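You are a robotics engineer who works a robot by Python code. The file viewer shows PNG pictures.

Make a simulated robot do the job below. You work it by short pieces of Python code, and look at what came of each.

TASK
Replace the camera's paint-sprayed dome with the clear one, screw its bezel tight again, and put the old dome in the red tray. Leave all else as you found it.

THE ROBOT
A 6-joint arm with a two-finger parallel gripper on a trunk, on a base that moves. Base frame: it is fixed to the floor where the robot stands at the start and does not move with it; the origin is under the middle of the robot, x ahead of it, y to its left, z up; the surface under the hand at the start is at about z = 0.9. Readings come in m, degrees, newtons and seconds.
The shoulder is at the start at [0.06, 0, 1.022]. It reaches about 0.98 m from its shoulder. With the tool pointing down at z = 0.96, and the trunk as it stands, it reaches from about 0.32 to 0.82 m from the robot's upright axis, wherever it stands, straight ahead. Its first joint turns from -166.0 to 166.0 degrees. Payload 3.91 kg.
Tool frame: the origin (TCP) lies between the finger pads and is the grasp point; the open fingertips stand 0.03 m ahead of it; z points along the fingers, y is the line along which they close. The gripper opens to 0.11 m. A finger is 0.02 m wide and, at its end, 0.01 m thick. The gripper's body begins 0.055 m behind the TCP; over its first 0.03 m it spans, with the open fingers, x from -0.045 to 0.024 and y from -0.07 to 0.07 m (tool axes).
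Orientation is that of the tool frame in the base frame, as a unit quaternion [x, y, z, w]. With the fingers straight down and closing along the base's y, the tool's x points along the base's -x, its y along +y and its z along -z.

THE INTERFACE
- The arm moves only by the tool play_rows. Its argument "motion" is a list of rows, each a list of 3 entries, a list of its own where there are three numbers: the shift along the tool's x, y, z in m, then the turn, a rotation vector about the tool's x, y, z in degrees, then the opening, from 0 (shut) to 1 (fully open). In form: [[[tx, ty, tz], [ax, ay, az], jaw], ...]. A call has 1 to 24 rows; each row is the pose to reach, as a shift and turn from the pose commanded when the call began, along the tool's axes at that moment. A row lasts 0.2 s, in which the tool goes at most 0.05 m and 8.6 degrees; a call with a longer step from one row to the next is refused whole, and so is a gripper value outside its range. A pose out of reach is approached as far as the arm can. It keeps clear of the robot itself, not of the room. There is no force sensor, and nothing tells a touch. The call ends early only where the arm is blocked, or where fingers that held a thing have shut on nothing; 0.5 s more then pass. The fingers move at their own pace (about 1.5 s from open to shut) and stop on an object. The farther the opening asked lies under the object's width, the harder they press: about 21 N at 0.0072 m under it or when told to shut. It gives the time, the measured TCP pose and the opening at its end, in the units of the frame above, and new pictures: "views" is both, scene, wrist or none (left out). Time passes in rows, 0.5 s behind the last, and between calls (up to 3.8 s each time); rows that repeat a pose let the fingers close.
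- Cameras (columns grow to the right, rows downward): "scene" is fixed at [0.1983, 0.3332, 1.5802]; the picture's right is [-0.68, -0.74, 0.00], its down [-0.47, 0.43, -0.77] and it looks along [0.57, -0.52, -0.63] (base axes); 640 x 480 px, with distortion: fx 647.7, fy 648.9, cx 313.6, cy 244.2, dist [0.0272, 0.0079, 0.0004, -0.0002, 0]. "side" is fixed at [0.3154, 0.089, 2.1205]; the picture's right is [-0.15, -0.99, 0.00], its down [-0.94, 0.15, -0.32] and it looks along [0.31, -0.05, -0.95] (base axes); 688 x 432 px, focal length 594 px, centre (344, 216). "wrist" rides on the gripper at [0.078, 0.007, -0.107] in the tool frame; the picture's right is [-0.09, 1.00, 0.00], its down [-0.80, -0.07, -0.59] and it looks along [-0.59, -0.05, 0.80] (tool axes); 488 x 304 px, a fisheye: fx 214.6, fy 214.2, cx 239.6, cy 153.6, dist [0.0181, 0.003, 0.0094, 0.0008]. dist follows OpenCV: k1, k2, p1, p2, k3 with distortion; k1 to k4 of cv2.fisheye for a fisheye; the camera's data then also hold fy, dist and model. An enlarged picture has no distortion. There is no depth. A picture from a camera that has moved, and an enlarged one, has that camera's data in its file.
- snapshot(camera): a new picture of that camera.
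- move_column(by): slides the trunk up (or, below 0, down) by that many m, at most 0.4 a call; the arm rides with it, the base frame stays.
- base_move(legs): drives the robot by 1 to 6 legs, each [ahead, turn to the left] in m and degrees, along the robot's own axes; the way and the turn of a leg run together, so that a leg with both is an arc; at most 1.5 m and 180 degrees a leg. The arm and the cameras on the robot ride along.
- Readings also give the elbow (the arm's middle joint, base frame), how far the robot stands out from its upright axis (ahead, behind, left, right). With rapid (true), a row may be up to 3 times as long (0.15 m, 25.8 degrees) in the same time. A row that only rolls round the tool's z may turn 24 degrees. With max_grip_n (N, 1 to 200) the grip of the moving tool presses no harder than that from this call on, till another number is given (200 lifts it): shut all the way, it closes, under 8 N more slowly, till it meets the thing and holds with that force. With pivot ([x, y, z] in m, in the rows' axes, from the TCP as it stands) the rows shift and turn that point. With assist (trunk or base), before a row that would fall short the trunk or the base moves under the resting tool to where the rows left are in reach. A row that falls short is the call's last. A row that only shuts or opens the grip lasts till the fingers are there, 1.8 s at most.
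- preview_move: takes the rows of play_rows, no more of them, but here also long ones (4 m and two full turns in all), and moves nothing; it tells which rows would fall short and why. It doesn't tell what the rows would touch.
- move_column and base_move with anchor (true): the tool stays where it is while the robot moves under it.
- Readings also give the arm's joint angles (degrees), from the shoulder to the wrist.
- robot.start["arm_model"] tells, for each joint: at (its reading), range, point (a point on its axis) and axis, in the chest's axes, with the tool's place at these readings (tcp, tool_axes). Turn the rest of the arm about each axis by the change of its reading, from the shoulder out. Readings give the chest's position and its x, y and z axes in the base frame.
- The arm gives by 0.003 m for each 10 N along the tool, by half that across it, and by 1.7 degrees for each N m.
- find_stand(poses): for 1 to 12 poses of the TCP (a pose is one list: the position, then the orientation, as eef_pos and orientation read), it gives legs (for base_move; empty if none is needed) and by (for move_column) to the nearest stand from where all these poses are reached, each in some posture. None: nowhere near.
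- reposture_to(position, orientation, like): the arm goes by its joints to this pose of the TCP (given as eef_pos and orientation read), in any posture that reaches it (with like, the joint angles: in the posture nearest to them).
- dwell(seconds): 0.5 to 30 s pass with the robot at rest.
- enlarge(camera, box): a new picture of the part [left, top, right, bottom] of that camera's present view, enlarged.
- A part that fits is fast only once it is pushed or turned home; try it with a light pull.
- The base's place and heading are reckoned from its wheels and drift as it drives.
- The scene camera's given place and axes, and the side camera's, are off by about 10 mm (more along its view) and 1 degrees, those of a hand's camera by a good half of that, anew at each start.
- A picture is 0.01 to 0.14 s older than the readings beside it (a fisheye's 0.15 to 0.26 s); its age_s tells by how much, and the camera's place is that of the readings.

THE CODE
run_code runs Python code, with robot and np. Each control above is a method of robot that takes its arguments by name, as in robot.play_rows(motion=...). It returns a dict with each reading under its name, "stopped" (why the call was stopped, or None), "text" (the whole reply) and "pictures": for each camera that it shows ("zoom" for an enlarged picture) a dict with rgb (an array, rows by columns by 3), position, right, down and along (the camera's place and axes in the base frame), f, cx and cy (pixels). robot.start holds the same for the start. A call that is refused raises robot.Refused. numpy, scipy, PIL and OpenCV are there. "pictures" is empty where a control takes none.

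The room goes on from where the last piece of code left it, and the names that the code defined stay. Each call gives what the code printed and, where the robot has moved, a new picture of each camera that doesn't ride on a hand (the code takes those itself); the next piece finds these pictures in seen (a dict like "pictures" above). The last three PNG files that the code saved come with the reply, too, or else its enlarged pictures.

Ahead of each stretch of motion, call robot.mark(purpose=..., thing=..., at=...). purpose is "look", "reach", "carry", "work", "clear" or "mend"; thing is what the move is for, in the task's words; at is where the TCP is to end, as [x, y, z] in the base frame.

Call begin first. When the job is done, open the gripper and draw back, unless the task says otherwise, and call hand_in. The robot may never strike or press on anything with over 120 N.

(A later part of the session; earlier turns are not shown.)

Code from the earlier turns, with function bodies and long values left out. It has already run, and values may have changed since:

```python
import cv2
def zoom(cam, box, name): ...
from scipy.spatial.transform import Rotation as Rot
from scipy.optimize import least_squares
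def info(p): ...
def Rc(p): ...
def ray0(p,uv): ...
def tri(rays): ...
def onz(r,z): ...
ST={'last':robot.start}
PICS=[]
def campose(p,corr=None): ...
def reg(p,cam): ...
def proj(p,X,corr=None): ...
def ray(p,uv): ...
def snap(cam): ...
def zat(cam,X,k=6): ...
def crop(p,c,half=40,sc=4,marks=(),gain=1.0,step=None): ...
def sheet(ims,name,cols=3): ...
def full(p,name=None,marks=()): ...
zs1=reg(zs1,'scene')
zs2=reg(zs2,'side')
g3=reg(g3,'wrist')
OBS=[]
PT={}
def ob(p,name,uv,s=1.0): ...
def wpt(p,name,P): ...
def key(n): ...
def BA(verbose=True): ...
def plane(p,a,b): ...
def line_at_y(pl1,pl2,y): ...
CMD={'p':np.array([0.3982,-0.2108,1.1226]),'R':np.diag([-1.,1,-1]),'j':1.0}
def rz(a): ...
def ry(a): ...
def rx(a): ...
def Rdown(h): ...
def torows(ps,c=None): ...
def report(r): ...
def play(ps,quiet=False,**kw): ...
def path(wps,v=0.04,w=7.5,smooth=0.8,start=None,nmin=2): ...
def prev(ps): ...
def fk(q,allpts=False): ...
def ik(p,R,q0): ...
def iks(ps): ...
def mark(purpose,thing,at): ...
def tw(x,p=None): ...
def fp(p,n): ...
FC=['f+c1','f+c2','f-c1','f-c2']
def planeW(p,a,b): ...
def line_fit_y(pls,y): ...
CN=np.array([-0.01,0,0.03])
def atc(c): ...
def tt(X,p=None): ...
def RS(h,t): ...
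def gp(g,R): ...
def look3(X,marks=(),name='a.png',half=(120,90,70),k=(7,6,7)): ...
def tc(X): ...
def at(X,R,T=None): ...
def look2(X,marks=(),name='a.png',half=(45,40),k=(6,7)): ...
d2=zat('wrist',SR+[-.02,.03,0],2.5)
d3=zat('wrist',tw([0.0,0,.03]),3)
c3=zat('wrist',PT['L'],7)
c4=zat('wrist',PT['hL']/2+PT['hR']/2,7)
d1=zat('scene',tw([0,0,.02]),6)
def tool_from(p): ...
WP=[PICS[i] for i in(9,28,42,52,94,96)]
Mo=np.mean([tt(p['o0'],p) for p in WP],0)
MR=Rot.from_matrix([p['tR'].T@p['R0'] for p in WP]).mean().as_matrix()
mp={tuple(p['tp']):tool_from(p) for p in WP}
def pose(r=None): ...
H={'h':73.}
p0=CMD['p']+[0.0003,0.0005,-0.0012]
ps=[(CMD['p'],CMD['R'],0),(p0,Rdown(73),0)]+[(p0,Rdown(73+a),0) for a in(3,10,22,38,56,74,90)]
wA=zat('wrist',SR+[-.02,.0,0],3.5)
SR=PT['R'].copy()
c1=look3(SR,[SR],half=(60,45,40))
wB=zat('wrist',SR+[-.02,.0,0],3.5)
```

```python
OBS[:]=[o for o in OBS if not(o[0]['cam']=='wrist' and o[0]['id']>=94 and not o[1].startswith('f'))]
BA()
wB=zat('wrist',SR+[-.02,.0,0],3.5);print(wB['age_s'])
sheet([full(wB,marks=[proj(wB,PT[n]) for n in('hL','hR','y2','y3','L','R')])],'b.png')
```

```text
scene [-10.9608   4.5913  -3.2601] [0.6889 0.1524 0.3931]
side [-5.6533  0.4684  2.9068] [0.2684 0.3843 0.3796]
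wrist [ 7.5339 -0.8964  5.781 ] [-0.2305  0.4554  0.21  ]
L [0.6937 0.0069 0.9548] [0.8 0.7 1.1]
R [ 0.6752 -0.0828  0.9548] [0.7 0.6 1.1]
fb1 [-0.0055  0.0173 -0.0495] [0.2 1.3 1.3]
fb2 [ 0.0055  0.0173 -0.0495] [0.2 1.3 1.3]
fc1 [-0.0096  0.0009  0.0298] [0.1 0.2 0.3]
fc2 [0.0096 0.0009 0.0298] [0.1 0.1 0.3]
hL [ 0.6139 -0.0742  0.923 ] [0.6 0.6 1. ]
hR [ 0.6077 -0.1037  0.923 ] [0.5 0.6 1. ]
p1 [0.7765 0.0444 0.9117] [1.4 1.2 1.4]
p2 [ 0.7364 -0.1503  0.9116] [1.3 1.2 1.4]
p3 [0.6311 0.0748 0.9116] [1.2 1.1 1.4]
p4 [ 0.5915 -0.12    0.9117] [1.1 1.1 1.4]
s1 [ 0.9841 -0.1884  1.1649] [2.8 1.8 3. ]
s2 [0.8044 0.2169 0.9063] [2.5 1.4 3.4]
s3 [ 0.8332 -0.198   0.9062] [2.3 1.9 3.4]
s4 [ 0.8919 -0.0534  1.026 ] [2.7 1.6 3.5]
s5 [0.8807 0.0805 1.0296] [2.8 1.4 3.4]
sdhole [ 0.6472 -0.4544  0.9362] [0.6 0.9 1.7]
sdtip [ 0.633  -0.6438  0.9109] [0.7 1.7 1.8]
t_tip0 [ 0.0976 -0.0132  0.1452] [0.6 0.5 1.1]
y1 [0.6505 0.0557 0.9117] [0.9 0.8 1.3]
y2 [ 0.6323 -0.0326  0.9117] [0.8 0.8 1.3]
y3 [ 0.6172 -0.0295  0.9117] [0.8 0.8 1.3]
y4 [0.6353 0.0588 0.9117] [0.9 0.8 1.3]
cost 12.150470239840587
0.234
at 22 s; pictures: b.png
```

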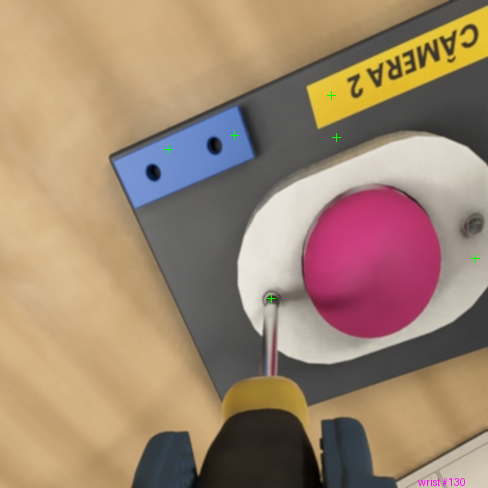

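```python
SR=PT['R'].copy();SL=PT['L'].copy()
def prof(total,mx=23.5,ease=(0.35,0.7),tail=(0.7,0.35)):
    n=max(0,int(np.ceil(abs(total)/mx-sum(ease)-sum(tail))));w=np.array(list(ease)+[1]*n+list(tail));return np.cumsum(w)/w.sum()
def turn(p,h0,dh,dz=0,**k): return [(np.array(p)+[0,0,dz*s],Rdown(h0+dh*s),0) for s in prof(dh,**k)]
def state():
    p,R=pose();print('cam-derived err mm',np.round((p-CMD['p'])*1000,1),np.round(Rot.from_matrix(R@CMD['R'].T).as_rotvec(degrees=True),2),'p',p)
ps=turn(CMD['p']+[0,0,0.0005],163,178,dz=0.001,tail=(.7,.3,.05))
r=play(ps);H['h']=341.;state()
c1=look3(SR,[SR],half=(60,45,40))
wB=zat('wrist',SR+[.0,.02,0],3.5)
sheet([full(wB,marks=[proj(wB,PT[n]) for n in('hL','hR','y2','y3','L','R','p2')]),crop(zs1,proj(zs1,SR),45,240/45,[proj(zs1,SR)])],'b.png')
```

```text
t 24.4 pos [ 0.6756 -0.0814  1.127 ] err mm [0.7 1.4 2.6] rot [ 0.04  0.23 -0.23] w 0.0317 J [7.7, 32.9, 0.0, 63.9, 0.1, 83.4, -168.5] stopped None
cam-derived err mm [0.5 0.6 1.8] [ 0.02  0.24 -0.13] p [ 0.6754 -0.0822  1.1263]
at 24 s; pictures: scene, side, a.png, b.png
```

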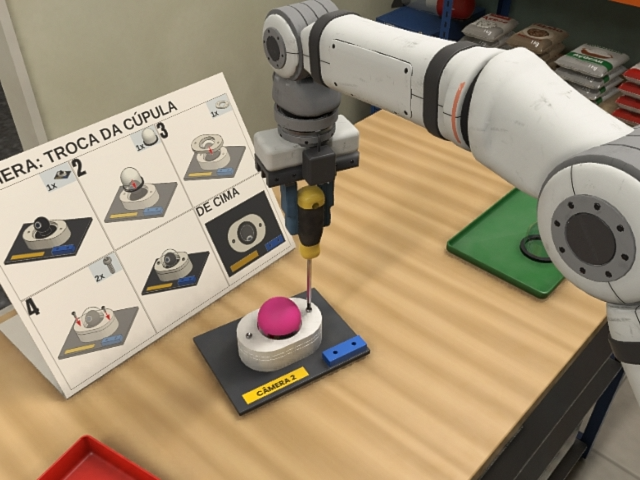

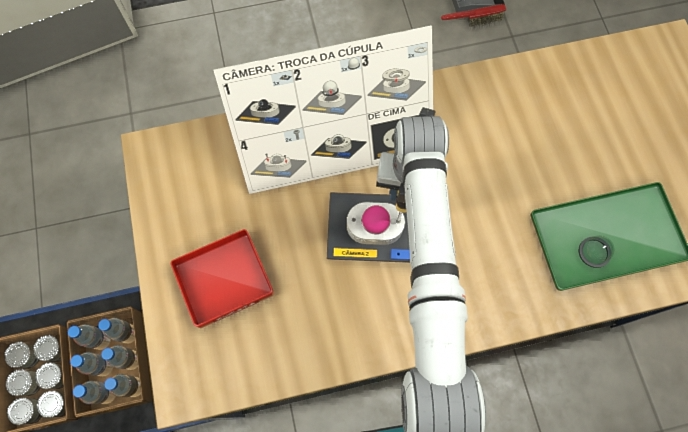

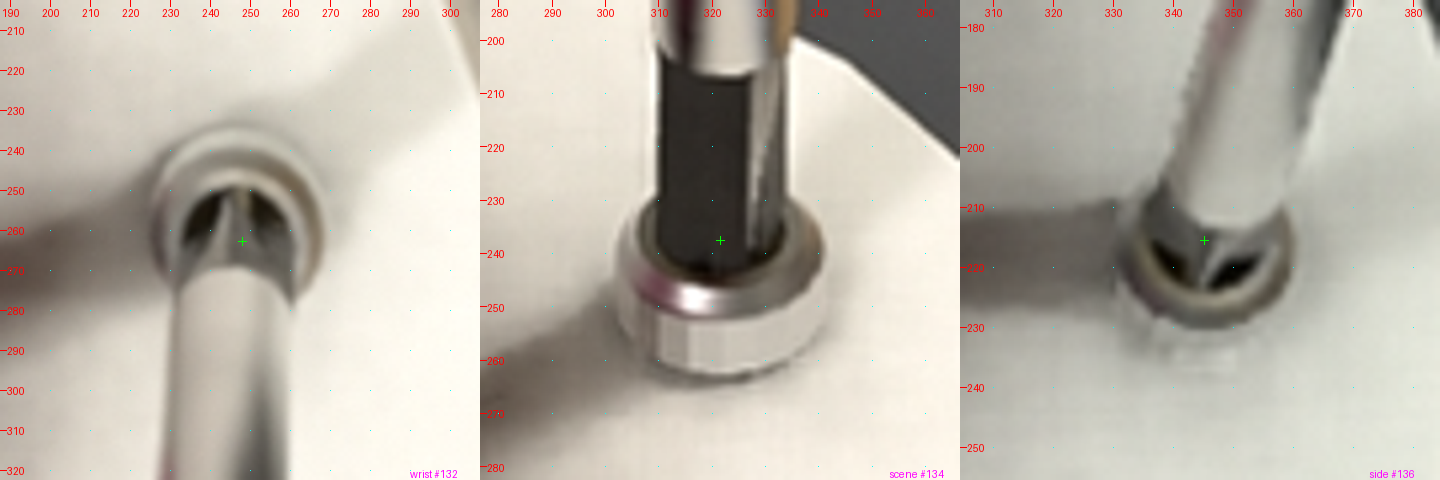

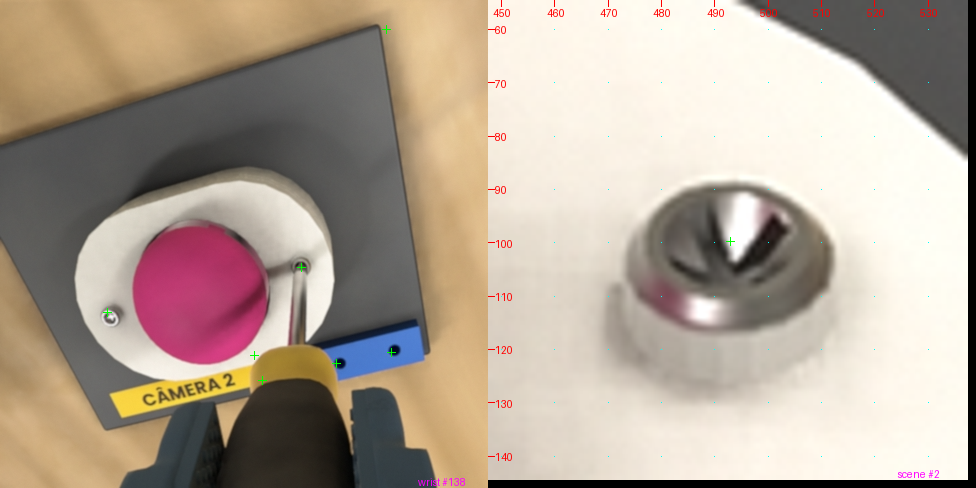

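```python
ZS=1.1263
pxy=np.array([0.6750,-0.0828])
def P3(z,xy=None): return np.r_[pxy if xy is None else xy,z]
ps=[(P3(ZS+.003),Rdown(341),0),(P3(ZS+.007),Rdown(341),0)]+turn(P3(ZS+.0075),341,-270,ease=(.5,),tail=(.6,.2,0.0))
r=play(ps);H['h']=71.;state()
c1=look3(SR,[SR+[0,0,.0006],SR+[0,0,.004]],half=(60,45,40))
```

```text
t 27.9 pos [ 0.6753 -0.0823  1.1344] err mm [0.3 0.5 0.6] rot [-0.04  0.25  0.2 ] w 0.0317 J [7.6, 33.0, 0.0, 62.5, 0.0, 84.7, 101.2] stopped None
cam-derived err mm [0.1 0.6 0.8] [-0.05  0.1   0.16] p [ 0.6751 -0.0822  1.1346]
at 28 s; pictures: scene, side, a.png
```

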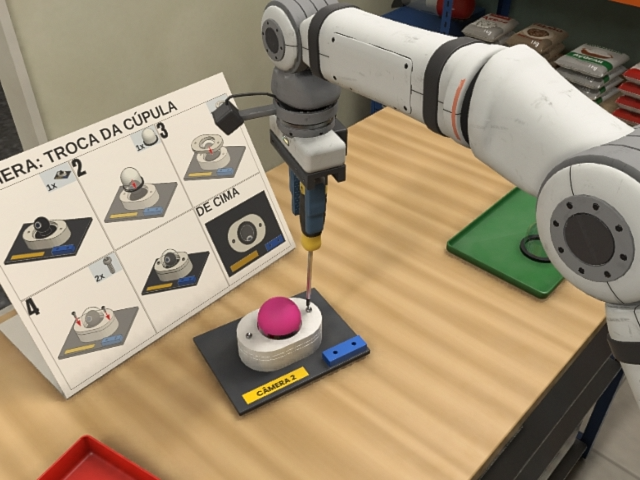

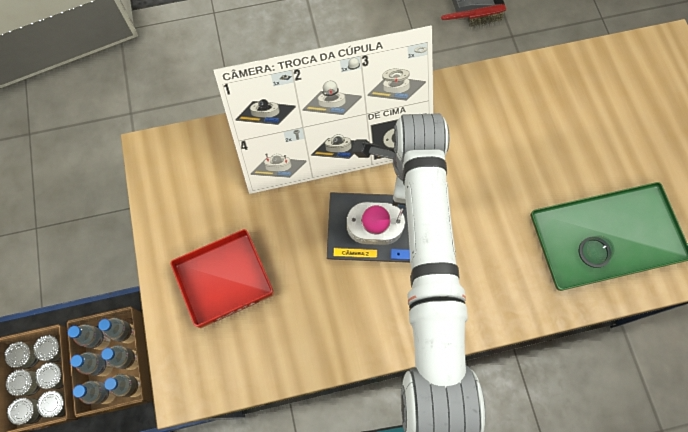

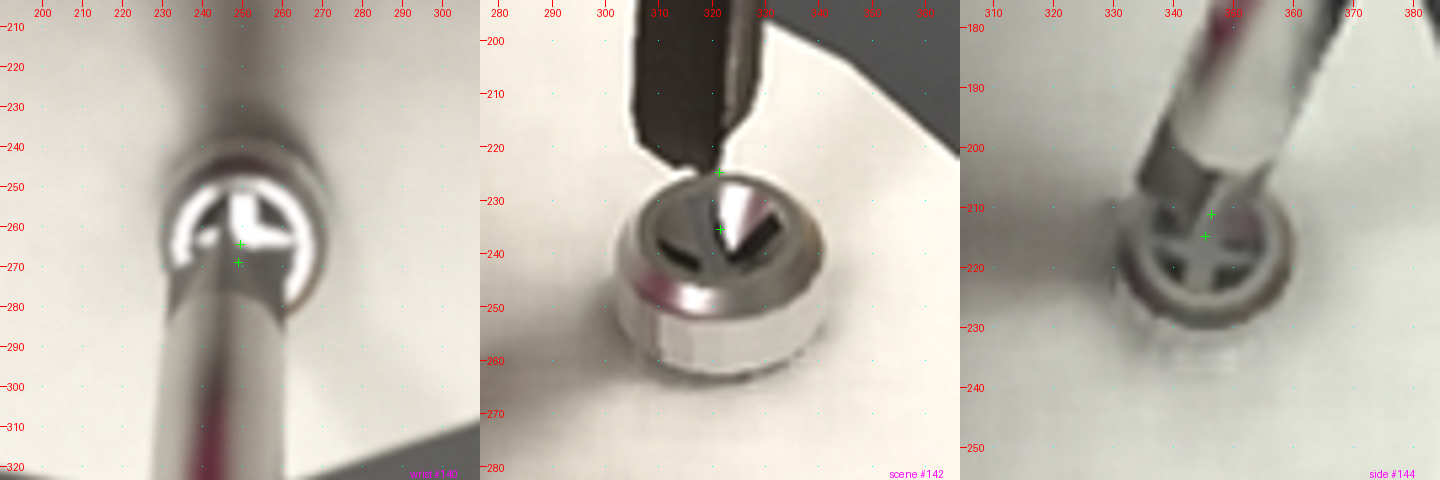

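```python
wC=zat('wrist',PT['hL']/2+PT['hR']/2,7);wD=zat('wrist',SR+[-.02,.04,0],3)
pxy=pxy+[0.0003,-0.0007]
def strip(S,dz=0.008):
    p=zat('scene',S+[0,0,dz],6);return crop(p,proj(p,S+[0,0,dz]),60,3,[proj(p,S+[0,0,z]) for z in(0,.005,.01,.015)])
def unscrew(S,back=True):
    global ZS
    h=H['h'];ps=[]
    if h>200:
        play(turn(P3(ZS+.007),h,-270,ease=(.5,),tail=(.6,.25)),quiet=True);h-=270
    ps+=[(P3(ZS+.002),Rdown(h),0),(P3(ZS-.002),Rdown(h),0)]
    ps+=turn(P3(ZS-.002),h,270,dz=.0006,ease=(.3,.7),tail=(.6,.2));h+=270;ZS+=.0006
    ps+=[(P3(ZS+.002),Rdown(h),0),(P3(ZS+.007),Rdown(h),0)]
    play(ps);H['h']=h
    return strip(S)
ims=[unscrew(SR) for i in range(3)]
sheet(ims,'a.png',4)
sheet([full(wC,marks=[proj(wC,PT[n]) for n in('hL','hR')]),full(wD,marks=[proj(wD,PT[n]) for n in('hL','hR','y2','y3','L','R','p2')])],'b.png')
```

```text
t 32.0 pos [ 0.6756 -0.0827  1.1334] err mm [ 0.3  0.8 -0.5] rot [ 0.  0. -0.] w 0.0317 J [7.6, 32.9, 0.0, 62.8, -0.1, 84.3, -168.6] stopped None
t 39.3 pos [ 0.6749 -0.0827  1.1347] err mm [-0.4  0.8  0.2] rot [ 0.13  0.09 -0.  ] w 0.0317 J [7.7, 33.0, 0.0, 62.5, 0.1, 84.6, -168.8] stopped None
t 46.3 pos [ 0.6754 -0.0828  1.1358] err mm [0.1 0.7 0.7] rot [0.   0.   0.24] w 0.0317 J [7.7, 32.9, 0.0, 62.4, 0.0, 84.8, -168.9] stopped None
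at 46 s; pictures: scene, side, a.png, b.png
```

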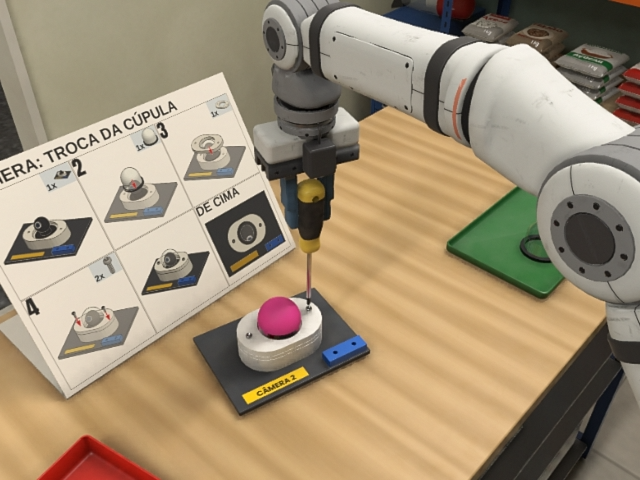

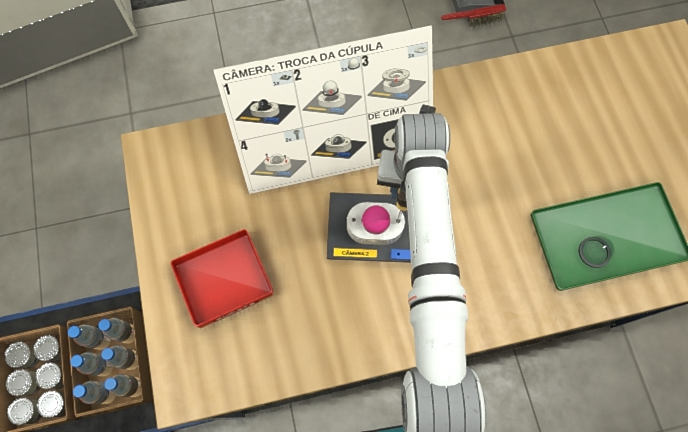

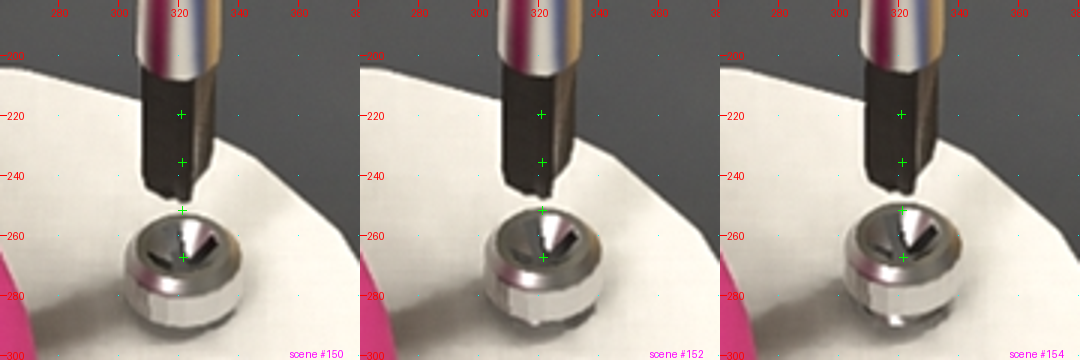

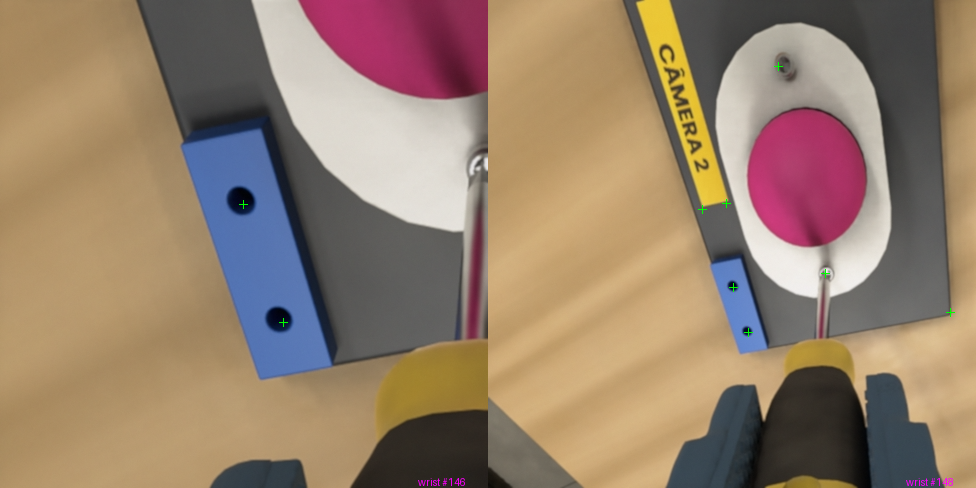

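```python
ob(wC,'hL',(241,200.5),1);ob(wC,'hR',(279,319.5),1);ob(PICS[140],'R',(250,262.7),1.5);ob(wD,'L',(782.5-488,65),1);ob(wD,'y2',(728.5-488,202),1);ob(wD,'y3',(703-488,207),1)
def patch(p,X,hw=24,up=14,dn=24):
    u,v=proj(p,X);M=np.float32([[1,0,u-hw],[0,1,v-up]])
    return cv2.warpAffine(p['rgb'].astype(np.float32).mean(2),M,(2*hw,up+dn),flags=cv2.INTER_LINEAR|cv2.WARP_INVERSE_MAP)
TPL=patch(PICS[154],SR+[0,0,.0024]);MASK=np.ones_like(TPL,bool);MASK[:24,11:38]=False
def rise(p,S):
    zs=np.arange(-.001,.02,.00005);sc=[np.corrcoef(patch(p,S+[0,0,z])[MASK],TPL[MASK])[0,1] for z in zs];i=int(np.argmax(sc));return round(zs[i]*1000,2),round(sc[i],2)
print([rise(PICS[i],SR) for i in(66,98,124,134,150,152,154)])
ims=[];last=2.4
for i in range(6):
    ims.append(unscrew(SR));z,c=rise(PICS[-1],SR);print(z,c)
    if abs(z-last-.6)>.3: break
    last=z
sheet(ims,'a.png',4)
```

```text
[(np.float64(0.1), np.float64(0.92)), (np.float64(0.1), np.float64(0.95)), (np.float64(0.25), np.float64(0.95)), (np.float64(0.6), np.float64(0.97)), (np.float64(1.25), np.float64(0.98)), (np.float64(1.85), np.float64(0.99)), (np.float64(2.4), np.float64(1.0))]
t 53.6 pos [ 0.6759 -0.0825  1.1356] err mm [ 0.6  1.  -0.1] rot [0.02 0.11 0.24] w 0.0317 J [7.7, 32.9, 0.0, 62.3, 0.1, 84.8, -169.0] stopped None
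3.0 0.99
t 60.6 pos [ 0.6761 -0.0844  1.1356] err mm [ 0.8 -0.9 -0.7] rot [ 0.    0.   -0.11] w 0.0317 J [7.7, 32.9, 0.0, 62.2, 0.0, 84.9, -168.6] stopped None
3.55 0.98
t 67.9 pos [ 0.6756 -0.0843  1.1361] err mm [ 0.3 -0.8 -0.8] rot [0.13 0.09 0.24] w 0.0317 J [7.7, 32.9, 0.0, 62.3, 0.0, 85.0, -168.9] stopped None
4.3 0.95
t 75.0 pos [ 0.6743 -0.0825  1.1376] err mm [-1.   1.   0.1] rot [ 0.04  0.23 -0.45] w 0.0317 J [7.6, 33.0, 0.0, 61.9, -0.1, 85.3, -168.3] stopped None
4.4 0.96
at 75 s; pictures: scene, side, a.png
```

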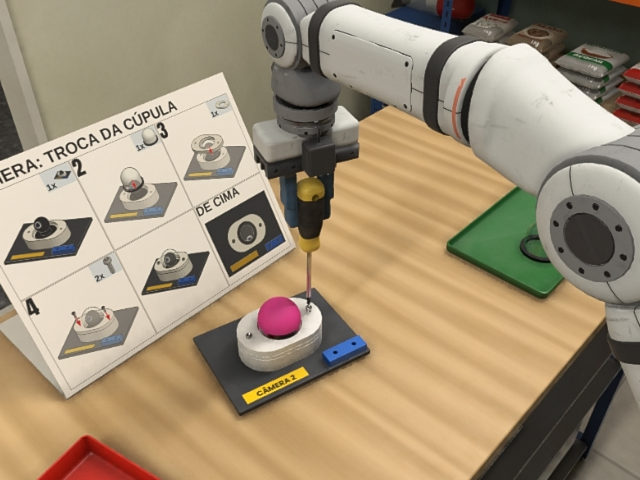

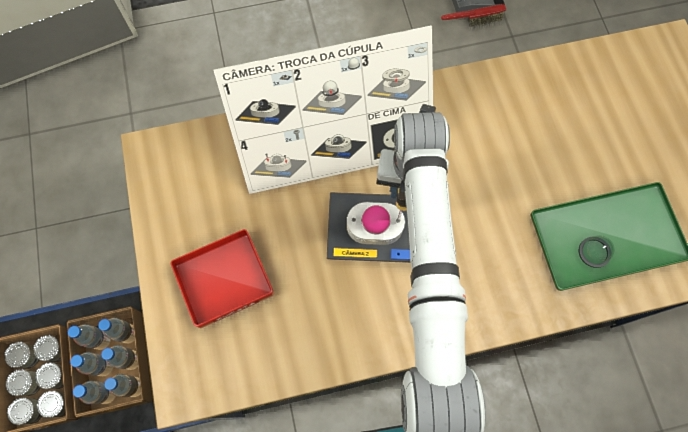

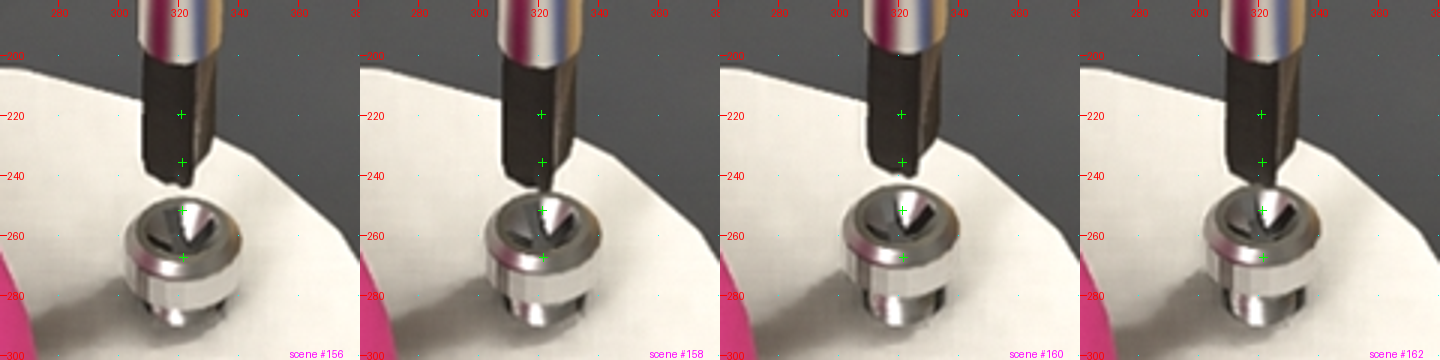

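```python
BA(False);print(PT['L'],PT['R'],PT['hL'],PT['hR'],PT['y1'])
SR=PT['R'].copy();SL=PT['L'].copy()
# dome: sphere from silhouettes
cs,e=tri([ray(zs1,(315.5,159)),ray(zs2,(329.5,195))]);rad=131/3897.8*np.linalg.norm(cs-zs1['o0']);print('dome sphere',cs,e,rad)
pxyR=pxy.copy();ZSR=ZS
pxyL=pxyR+(SL-SR)[:2];ZS=1.1257
z0=CMD['p'][2];ze=ZS+.008
tr=path([(P3(z0+.042,pxyR),np.eye(3),0,0.015),(P3(z0+.052,(pxyR+pxyL)/2),np.eye(3),0,0.015),(P3(z0+.042,pxyL),np.eye(3),0,0.015),(P3(ze,pxyL),np.eye(3),0,0.012)],start=(CMD['p'],np.eye(3),0),smooth=1.0)
n=len(tr);s=np.r_[prof(266,mx=22),np.ones(30)][:n];print(n,s)
ps=[(t[0],Rdown(341-266*k),0) for t,k in zip(tr,s)]
tipz=SR[2]-1.1257-.0045
print('clearance',min(np.linalg.norm(p[0]+[0,0,tipz]-cs)-rad for p in ps))
mark('reach','left bezel screw',P3(ZS,pxyL))
r=play(ps);H['h']=75.;pxy=pxyL.copy();state()
c1=look3(SL,[SL,SL+[0,0,.004]],half=(60,45,40))
```

```text
[0.6946 0.0067 0.9546] [ 0.6756 -0.083   0.9547] [ 0.6141 -0.0738  0.9238] [ 0.6076 -0.1033  0.9238] [0.6515 0.0556 0.9112]
dome sphere [ 0.6849 -0.0381  0.9598] [0.17, 0.17] 0.02929026625834116
16 [0.0289 0.0868 0.1694 0.2521 0.3347 0.4174 0.5    0.5826 0.6653 0.7479
 0.8306 0.9132 0.9711 1.     1.     1.    ]
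clearance 0.01599221192292267
Traceback (most recent call last):
  File "code34", line 14, in <module>
    r=play(ps);H['h']=75.;pxy=pxyL.copy();state()
  File "code11", line 24, in play
    r=robot.play_rows(motion=torows(ch),**kw);ST['last']=r
Refused: row 2 steps farther than a row can; nothing moved
at 75 s; pictures: scene, side
```

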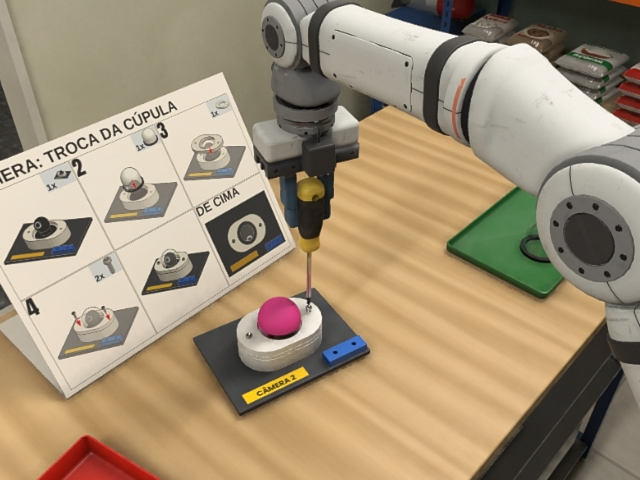

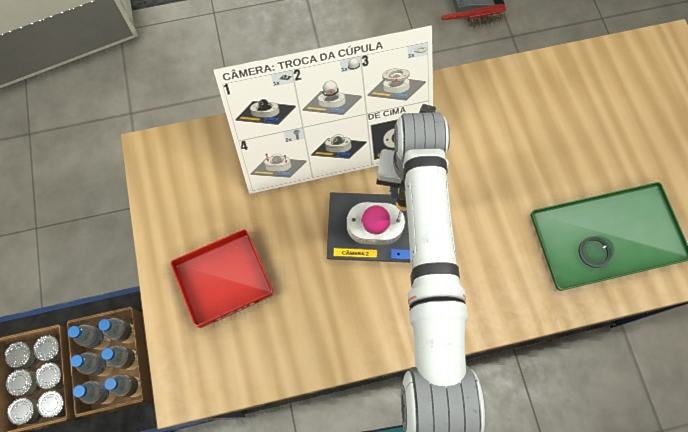

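```python
tr=path([(P3(z0+.046,pxyR),np.eye(3),0,0.015),(P3(z0+.056,(pxyR+pxyL)/2),np.eye(3),0,0.015),(P3(z0+.046,pxyL),np.eye(3),0,0.015),(P3(ze,pxyL),np.eye(3),0,0.012)],start=(CMD['p'],np.eye(3),0),smooth=1.2)
n=len(tr);s=np.r_[prof(266,mx=21),np.ones(30)][:n]
ps=[(t[0],Rdown(341-266*k),0) for t,k in zip(tr,s)]
r=play(ps,rapid=True);H['h']=75.;pxy=pxyL.copy();state()
c1=look3(SL,[SL,SL+[0,0,.004]],half=(60,45,40))
```

```text
t 79.2 pos [0.6944 0.0057 1.1335] err mm [ 0.2 -0.5 -0.2] rot [ 0.16 -0.02  0.3 ] w 0.0317 J [-0.6, 35.3, 0.0, 58.6, 0.1, 86.0, 105.2] stopped None
cam-derived err mm [-1.  -0.6  1.3] [ 0.07 -0.03  0.34] p [0.6932 0.0057 1.135 ]
at 79 s; pictures: scene, side, a.png
```

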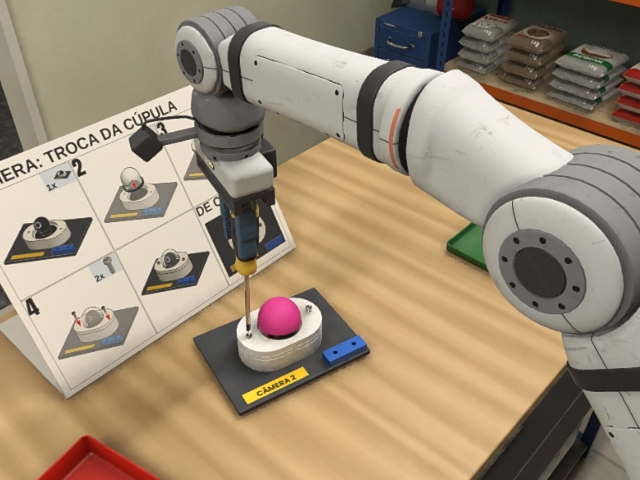

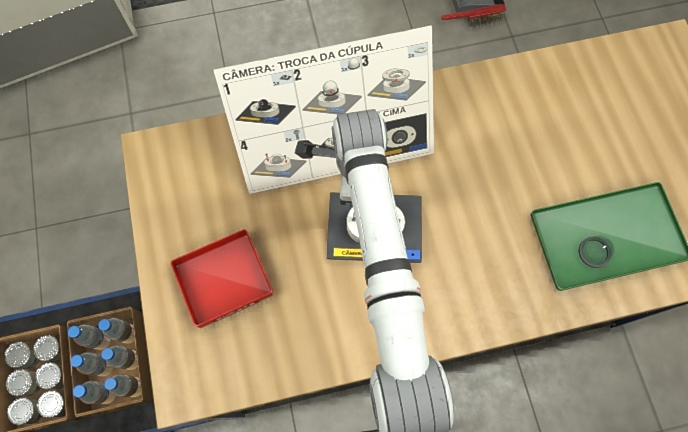

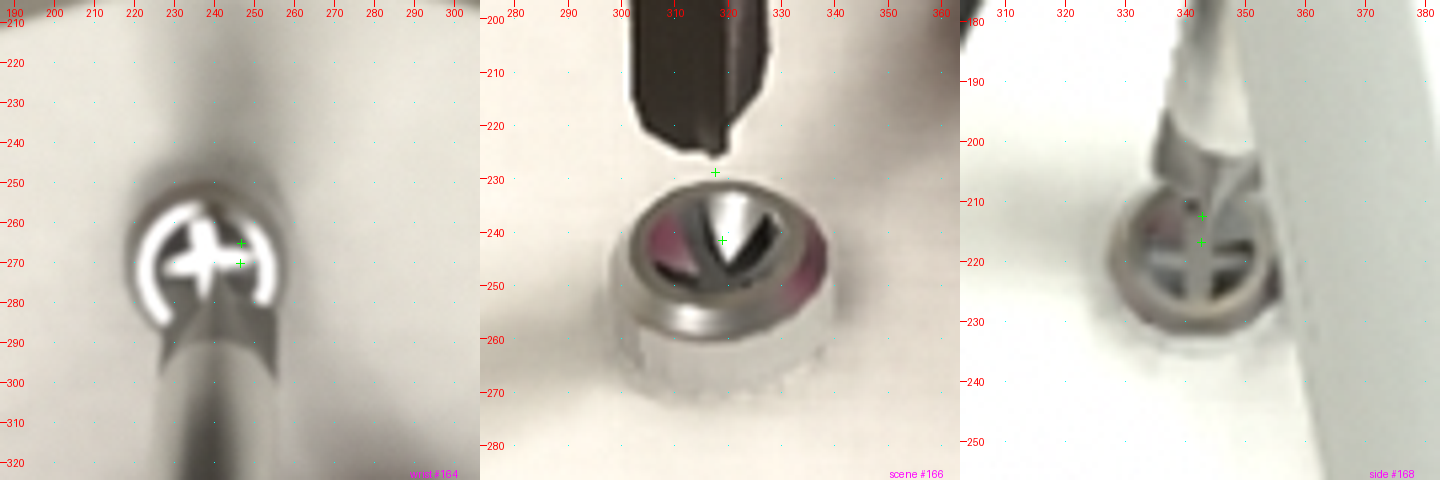

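```python
OBS[:]=[o for o in OBS if o[0] is not wD and o[0] is not wC]
ob(c1[0],'L',(238.5,270.5),1.5)
BA(False);SR=PT['R'].copy();SL=PT['L'].copy();print(SL,SR,rise(c1[1],SL))
pxy=pxyL=pxyL+[-0.0005,0]
def unscrew(S,push=.002,dh=270):
    global ZS
    h=H['h'];ps=[]
    if h>200:
        play(turn(P3(ZS+.007),h,-dh,ease=(.5,),tail=(.6,.25)),quiet=True);h-=dh
    ps+=[(P3(ZS+.002),Rdown(h),0),(P3(ZS-push),Rdown(h),0)]
    dz=.0008*dh/360
    ps+=turn(P3(ZS-push),h,dh,dz=dz+push-.002,ease=(.3,.7) if push<.003 else(.15,.4,.7),tail=(.6,.2));h+=dh;ZS+=dz
    ps+=[(P3(ZS+.002),Rdown(h),0),(P3(ZS+.007),Rdown(h),0)]
    play(ps);H['h']=h
    return strip(S)
mark('work','left bezel screw',P3(ZS+.0044))
ims=[];last=0
for i in range(8):
    ims.append(unscrew(SL,.0038 if i==0 else .002));z,c=rise(PICS[-1],SL);print(z,c)
    if abs(z-last-.6)>.35: break
    last=z
sheet(ims,'a.png',4)
```

```text
[0.6932 0.007  0.9552] [ 0.6749 -0.0828  0.9551] (np.float64(0.05), np.float64(0.76))
t 83.3 pos [0.6933 0.0064 1.1335] err mm [-0.4  0.2  0.2] rot [-0.14 -0.21  0.3 ] w 0.0317 J [-0.7, 35.1, 0.0, 59.0, -0.1, 85.7, -164.6] stopped None
0.35 0.76
t 90.7 pos [0.6941 0.0075 1.1345] err mm [0.4 1.3 0.6] rot [ 0.11 -0.01  0.07] w 0.0317 J [-0.6, 35.3, 0.0, 58.5, 0.1, 86.1, -164.4] stopped None
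1.0 0.77
t 97.8 pos [0.6928 0.0061 1.134 ] err mm [-0.9 -0.1 -0.5] rot [-0.01 -0.11  0.05] w 0.0317 J [-0.5, 35.1, 0.0, 58.9, 0.0, 85.9, -164.5] stopped None
1.6 0.78
t 104.9 pos [0.6933 0.0078 1.1352] err mm [-0.4  1.6  0.1] rot [-0.01 -0.11  0.18] w 0.0317 J [-0.6, 35.3, 0.0, 58.5, -0.2, 86.2, -164.4] stopped None
2.2 0.76
t 112.0 pos [0.6937 0.0071 1.136 ] err mm [-0.   0.9  0.3] rot [ 0.11 -0.01 -0.06] w 0.0317 J [-0.6, 35.3, 0.0, 58.3, 0.1, 86.4, -164.4] stopped None
2.8 0.76
t 119.0 pos [0.694  0.0069 1.1366] err mm [0.3 0.7 0.3] rot [-0.13 -0.1   0.18] w 0.0317 J [-0.7, 35.2, 0.0, 58.4, -0.1, 86.2, -164.4] stopped None
3.45 0.75
t 126.1 pos [0.6945 0.0064 1.1358] err mm [ 0.8  0.2 -1.1] rot [ 0.03  0.23 -0.06] w 0.0317 J [-0.6, 35.4, 0.0, 58.1, 0.1, 86.5, -164.4] stopped None
4.15 0.69
t 133.6 pos [0.6948 0.0066 1.1356] err mm [ 1.1  0.4 -1.9] rot [ 0.01  0.11 -0.06] w 0.0317 J [-0.5, 35.5, 0.0, 57.8, 0.0, 86.9, -164.3] stopped None
4.1 0.76
at 134 s; pictures: scene, side, a.png
```

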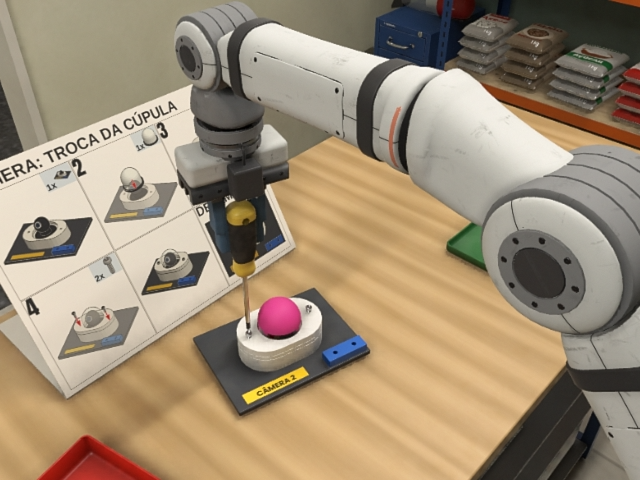

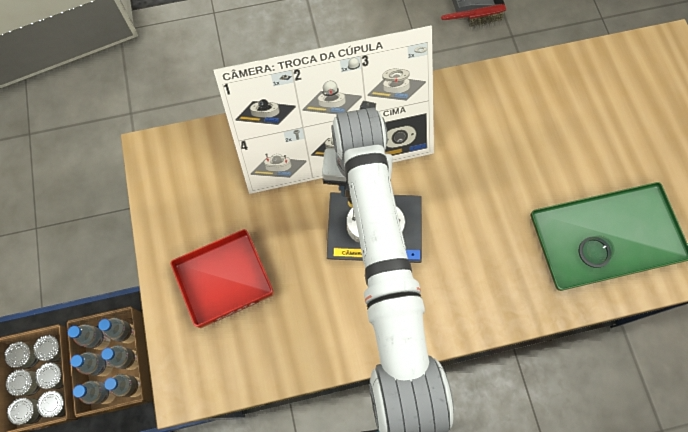

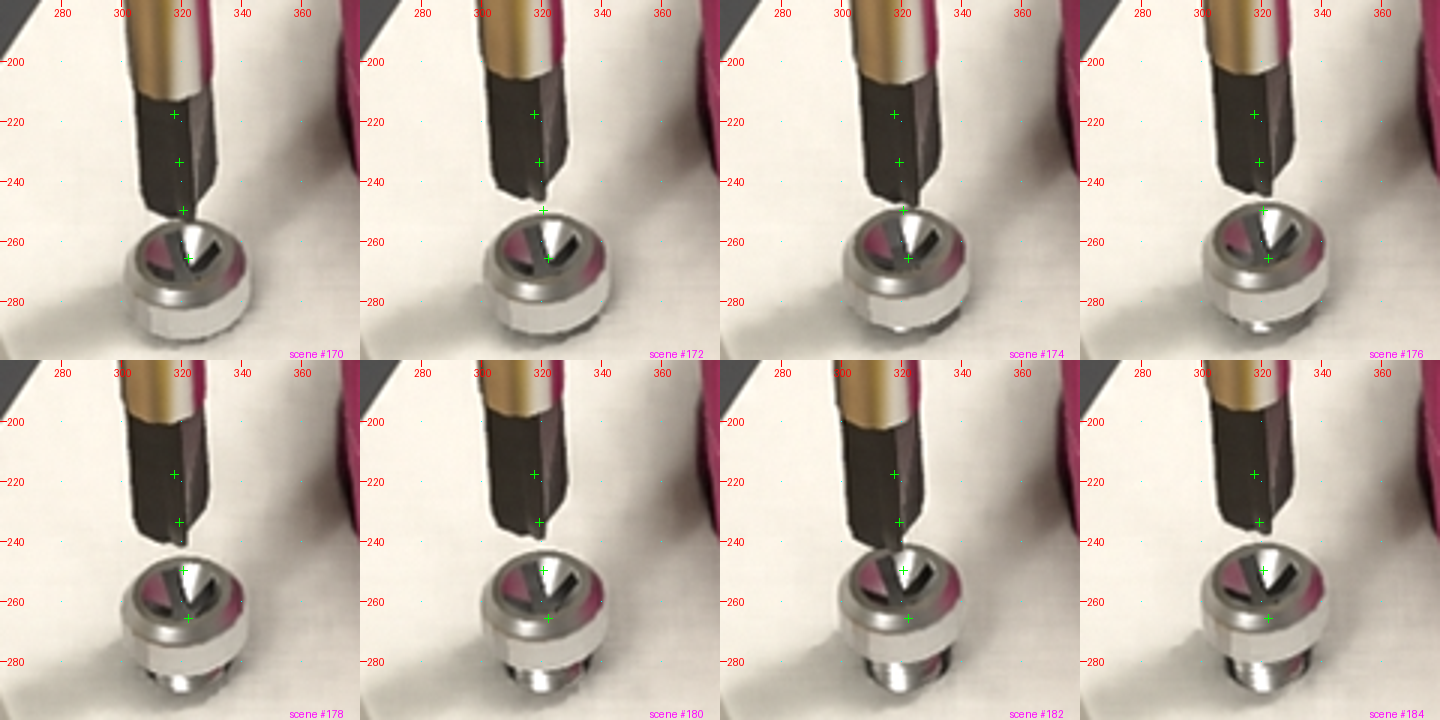

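```python
ZSL=ZS
TIP=np.array([0,0,0.175])
Rl=RS(267,59)
tipT=np.array([0.478,-0.325,0.9045])
R1=Rdown(338);R2=RS(300,28)
ps=path([(CMD['p']+[-0.005,0,0.045],R1,0,0.02),(at([0.56,-0.17,0.985],R2),R2,0),(at(tipT+[0,0,.025],Rl),Rl,0),(at(tipT+[0,0,.003],Rl),Rl,0,.012)])
d=np.array([np.cos(np.radians(267)),np.sin(np.radians(267)),0])
GP=np.array([0,0,0.015]);Lg=0.16
arc=[(gp(tipT-d*Lg*np.cos(np.radians(a))+[0,0,Lg*np.sin(np.radians(a))],Rl),Rl,0) for a in(30,27,23,19,15,12,10.5,10)]
Q=iks(ps+arc);print(np.round(Q,0)[::3],len(ps))
print('tip-dome',min(np.linalg.norm(p+R@TIP-cs)-rad for p,R,_ in ps))
print(np.array([p+R@TIP for p,R,_ in ps]))
print('finger corner',arc[-1][0]+Rl@CN)
```

```text
[[  -1.   35.    0.   58.    0.   87. -164.]
 [  -0.   31.    0.   59.   -2.   88. -155.]
 [   1.   14.    0.   89.  -13.   68. -134.]
 [   2.    3.    0.  109.  -30.   56. -107.]
 [  -0.    8.    0.  118.  -54.   58.  -72.]
 [  -0.   19.    0.  121.  -67.   68.  -44.]
 [  -0.   22.    0.  122.  -68.   67.  -40.]
 [  -1.   25.    0.  122.  -68.   67.  -36.]
 [  -3.   28.    0.  123.  -69.   66.  -32.]] 19
tip-dome 0.015466462659301797
[[ 0.6935  0.0062  0.9647]
 [ 0.692   0.0062  0.978 ]
 [ 0.6893  0.0052  0.9965]
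 [ 0.6799 -0.0075  1.0032]
 [ 0.6631 -0.033   0.9986]
 [ 0.6445 -0.0604  0.9939]
 [ 0.6247 -0.0884  0.9903]
 [ 0.6034 -0.1169  0.9876]
 [ 0.5806 -0.1456  0.9858]
 [ 0.5608 -0.1747  0.9815]
 [ 0.5488 -0.2038  0.9714]
 [ 0.5372 -0.2318  0.961 ]
 [ 0.5241 -0.2582  0.9517]
 [ 0.5095 -0.283   0.9434]
 [ 0.4937 -0.3057  0.9359]
 [ 0.4809 -0.3217  0.9278]
 [ 0.478  -0.325   0.9169]
 [ 0.478  -0.325   0.9088]
 [ 0.478  -0.325   0.9075]]
finger corner [ 0.4858 -0.1753  0.916 ]
at 134 s; pictures: none, as the robot has not moved
```

```python
mark('carry','screwdriver',arc[-1][0]-[0,0,.012])
r=play(ps[:-1]+arc[:1])
r=play(arc[1:],max_grip_n=6);state()
d1=zat('scene',tw([0.02,0,.05]),3);d2=zat('side',tw([0.02,0,.07]),5);d3=zat('wrist',tw([0.02,0,.06]),2.5)
sheet([full(d1),full(d2),full(d3)],'b.png',2)
```

```text
t 137.8 pos [ 0.4861 -0.1751  0.9923] err mm [ 0.2 -1.3  0.1] rot [0.07 0.28 0.04] w 0.0317 J [-0.1, 22.6, 0.0, 121.6, -68.2, 67.0, -39.7] stopped None
t 139.5 pos [ 0.4873 -0.1535  0.9414] err mm [0.4 1.3 1.4] rot [ 0.21 -0.09 -0.12] w 0.0318 J [-2.6, 28.9, 0.0, 122.5, -69.3, 65.5, -31.5] stopped None
cam-derived err mm [-1.2  0.5  0.5] [ 0.23 -0.06 -0.07] p [ 0.4857 -0.1543  0.9405]
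at 140 s; pictures: scene, side, b.png
```

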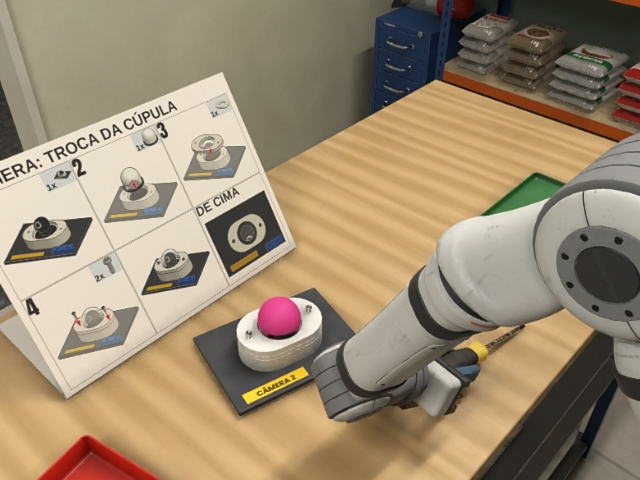

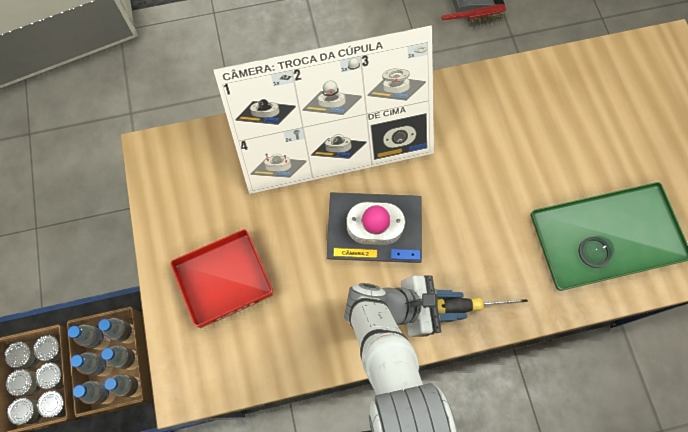

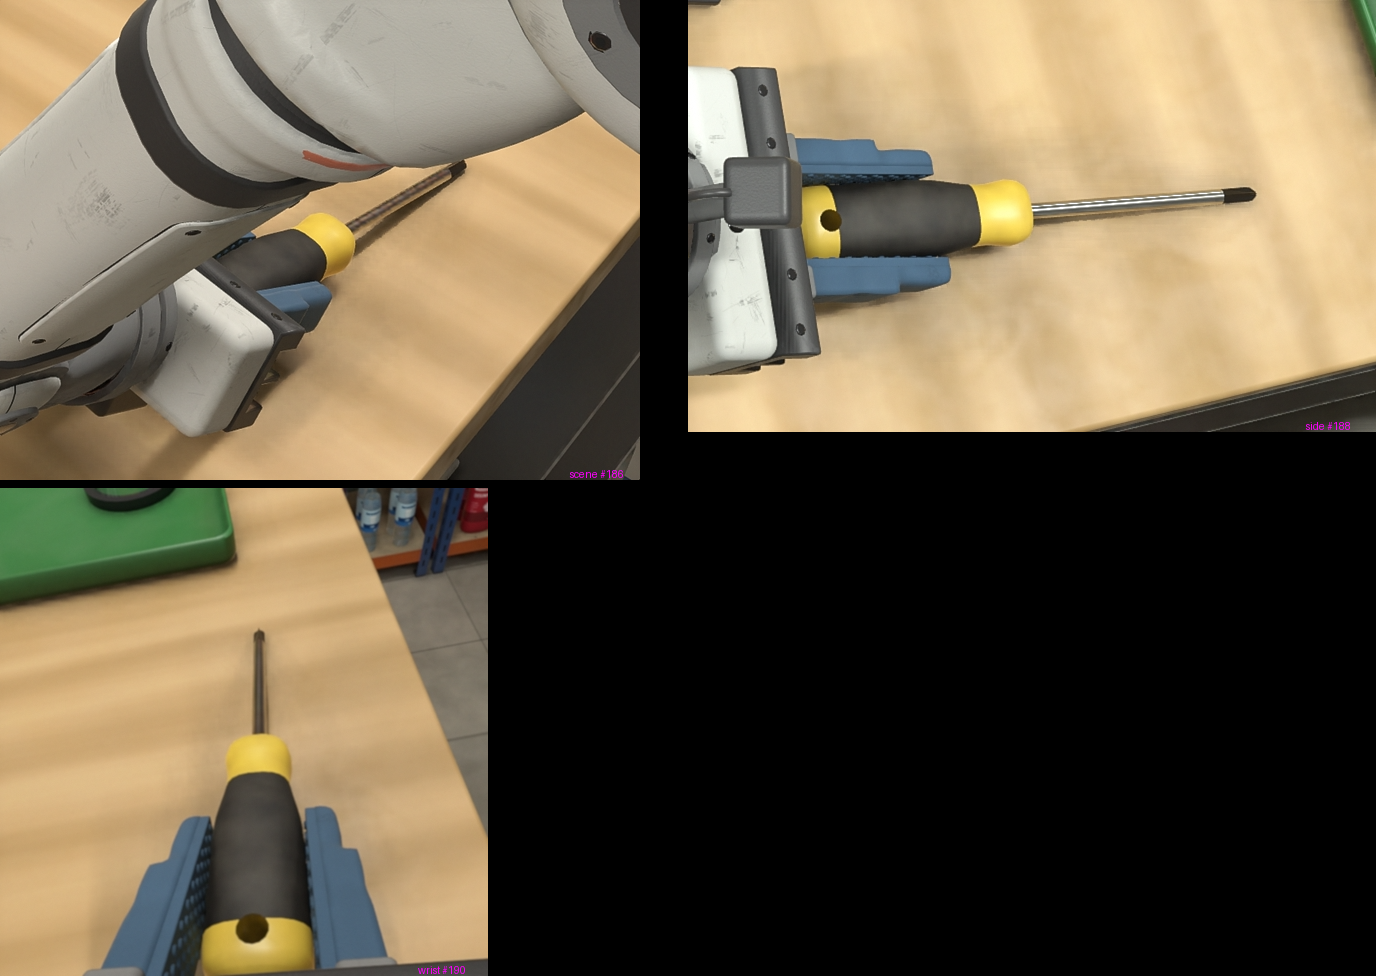

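```python
T1=tri([ray(d1,(467,165)),ray(d2,(1256-688,193.5)),ray(d3,(259,630-488))]);print('tip',T1)
T2=tri([ray(d2,(831-688,220.5)),ray(d3,(252.5,929-488))]);print('hole',T2,tt(T2[0]))
pls=[plane(d1,(350,227),(467,165)),plane(d2,(1033-688,211),(1256-688,193.5)),plane(d3,(259,630-488),(261,733-488))]
for y in(-.12,-.17,-.22,-.32):print('axis',line_fit_y(pls,y))
print(tw(CN))
```

```text
tip (array([ 0.4775, -0.3238,  0.8998]), [0.84, 1.07, 1.24])
hole (array([ 0.4879, -0.1384,  0.9481]), [0.86, 0.86]) [-0.0018 -0.0013 -0.0176]
axis (array([ 0.4854, -0.12  ,  0.9549]), array([-0.2,  1.3,  1.2]))
axis (array([ 0.4834, -0.17  ,  0.9417]), array([-0.2,  1.3,  1.1]))
axis (array([ 0.4814, -0.22  ,  0.9285]), array([-0.1,  1.2,  1.1]))
axis (array([ 0.4774, -0.32  ,  0.902 ]), array([-0.1,  1.1,  1. ]))
[ 0.4847 -0.1748  0.9164]
at 140 s; pictures: none, as the robot has not moved
```

```python
C=(SL+SR)/2;ul=(SL-SR);ul[2]=0;DS=np.linalg.norm(ul);ul/=DS;us=np.array([ul[1],-ul[0],0]);HP=np.degrees(np.arctan2(ul[1],ul[0]));print(C,DS,HP,us)
e1=[(59,228),(62,262),(78,295),(107,323),(145,344),(188,356),(234,359),(280,355),(322,342),(400,305),(487,262),(523,240),(550,212),(566,182),(571,151),(565,119),(549,90),(522,65),(487,47),(447,37),(405,34),(68,195),(90,160),(122,136),(160,116)]
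e2=[(96,203),(99,168),(113,134),(137,103),(170,77),(214,62),(255,58),(330,61),(400,64),(441,70),(482,89),(517,116),(540,144),(554,178),(558,214),(554,250),(537,284),(508,317),(470,341),(428,354),(385,357),(320,355),(250,352),(205,345),(165,327),(130,298),(108,266),(97,233)]
def stad(X,c,a,r,h=None):
    u=ul if h is None else np.array([np.cos(np.radians(h)),np.sin(np.radians(h)),0]);v=np.array([u[1],-u[0],0])
    d=X-c;return np.hypot(max(abs(d@u)-a,0),d@v)-r
def f(x): return [stad(onz(ray(p,uv),x[2]),x[:3],x[3],x[4],x[5])*1000 for p,E in((zs1,e1),(zs2,e2)) for uv in E]
s=least_squares(f,[*C[:2],.95,.02,.04,HP],x_scale=[1e-3]*5+[1]);print(s.x,np.std(s.fun));BZ=s.x.copy()
X=onz(ray(zs1,(234,359)),BZ[2])
print([(dz,np.round(proj(zs1,X-[0,0,dz/1000]),0)) for dz in(0,8,9,10,15,16,36,38)])
```

```text
[ 0.684  -0.0379  0.9551] 0.0915605898086089 78.50349540270976 [ 0.9799 -0.1993  0.    ]
[ 0.6837 -0.0376  0.9514  0.0202  0.0397 79.4999] 0.3642473084177728
[(0, array([234., 359.])), (8, array([236., 384.])), (9, array([236., 387.])), (10, array([236., 391.])), (15, array([237., 406.])), (16, array([238., 409.])), (36, array([242., 470.])), (38, array([243., 476.]))]
at 140 s; pictures: none, as the robot has not moved
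```

```python
pl_=CMD['p']+[0,0.0015,-0.0112]
r=play([(CMD['p']+[0,0.001,-0.007],Rl,0),(pl_,Rl,0),(pl_,Rl,0.42)])
SDREST=(pl_.copy(),Rl.copy())
CB=np.array([0.6838,-0.0377,0.9514]);HP=78.7
Rb=Rdown(HP+180)
pb=np.r_[CB[:2],0.9735]
mark('clear','screwdriver',pl_+[0,0.015,0.04])
R2=RS(263,25)
ps=path([(pl_+[0,0.015,0.04],Rl,0.46,0.02),(np.array([0.60,-0.07,1.055]),R2,0.8),(pb+[0,0,0.07],Rb,0.92),(pb+[0,0,0.018],Rb,0.92,0.018)],smooth=0.9)
print(np.round(iks(ps),0)[::3])
r=play(ps[:3],quiet=True,max_grip_n=200)
mark('reach','bezel',pb)
r=play(ps[3:]+ps[-1:]);state()
d1=zat('scene',CB+[0,0,.005],4.5);d2=zat('side',CB,6);d3=zat('wrist',CB,2)
mk=lambda p:[fp(p,n) for n in FC]+[proj(p,CB+s*us*.04) for s in(1,-1)]
sheet([full(d1,marks=mk(d1)),full(d2,marks=mk(d2)),full(d3,marks=mk(d3))],'b.png',2)
```

```text
t 140.6 pos [ 0.4875 -0.1527  0.9287] err mm [ 0.6  0.6 -0.1] rot [ 0.21 -0.09 -0.12] w 0.0459 J [-2.9, 30.5, 0.0, 122.5, -69.8, 65.1, -29.8] stopped None
[[ -3.  30.  -0. 123. -70.  65. -30.]
 [ -5.  25.   0. 119. -62.  67. -39.]
 [ -3.  23.   0. 100. -37.  67. -63.]
 [  1.  30.   0.  82. -13.  70. -77.]
 [  3.  36.   0.  75.   0.  69. -82.]
 [  3.  37.   0.  77.   0.  65. -82.]]
t 144.9 pos [ 0.6837 -0.0379  0.9908] err mm [-0.1 -0.2 -0.7] rot [0.09 0.07 0.02] w 0.1017 J [3.5, 37.4, 0.0, 77.5, 0.1, 65.0, -82.2] stopped None
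cam-derived err mm [ 0.6  0.6 -1.4] [ 0.22 -0.   -0.09] p [ 0.6844 -0.0371  0.9901]
at 145 s; pictures: scene, side, b.png
```

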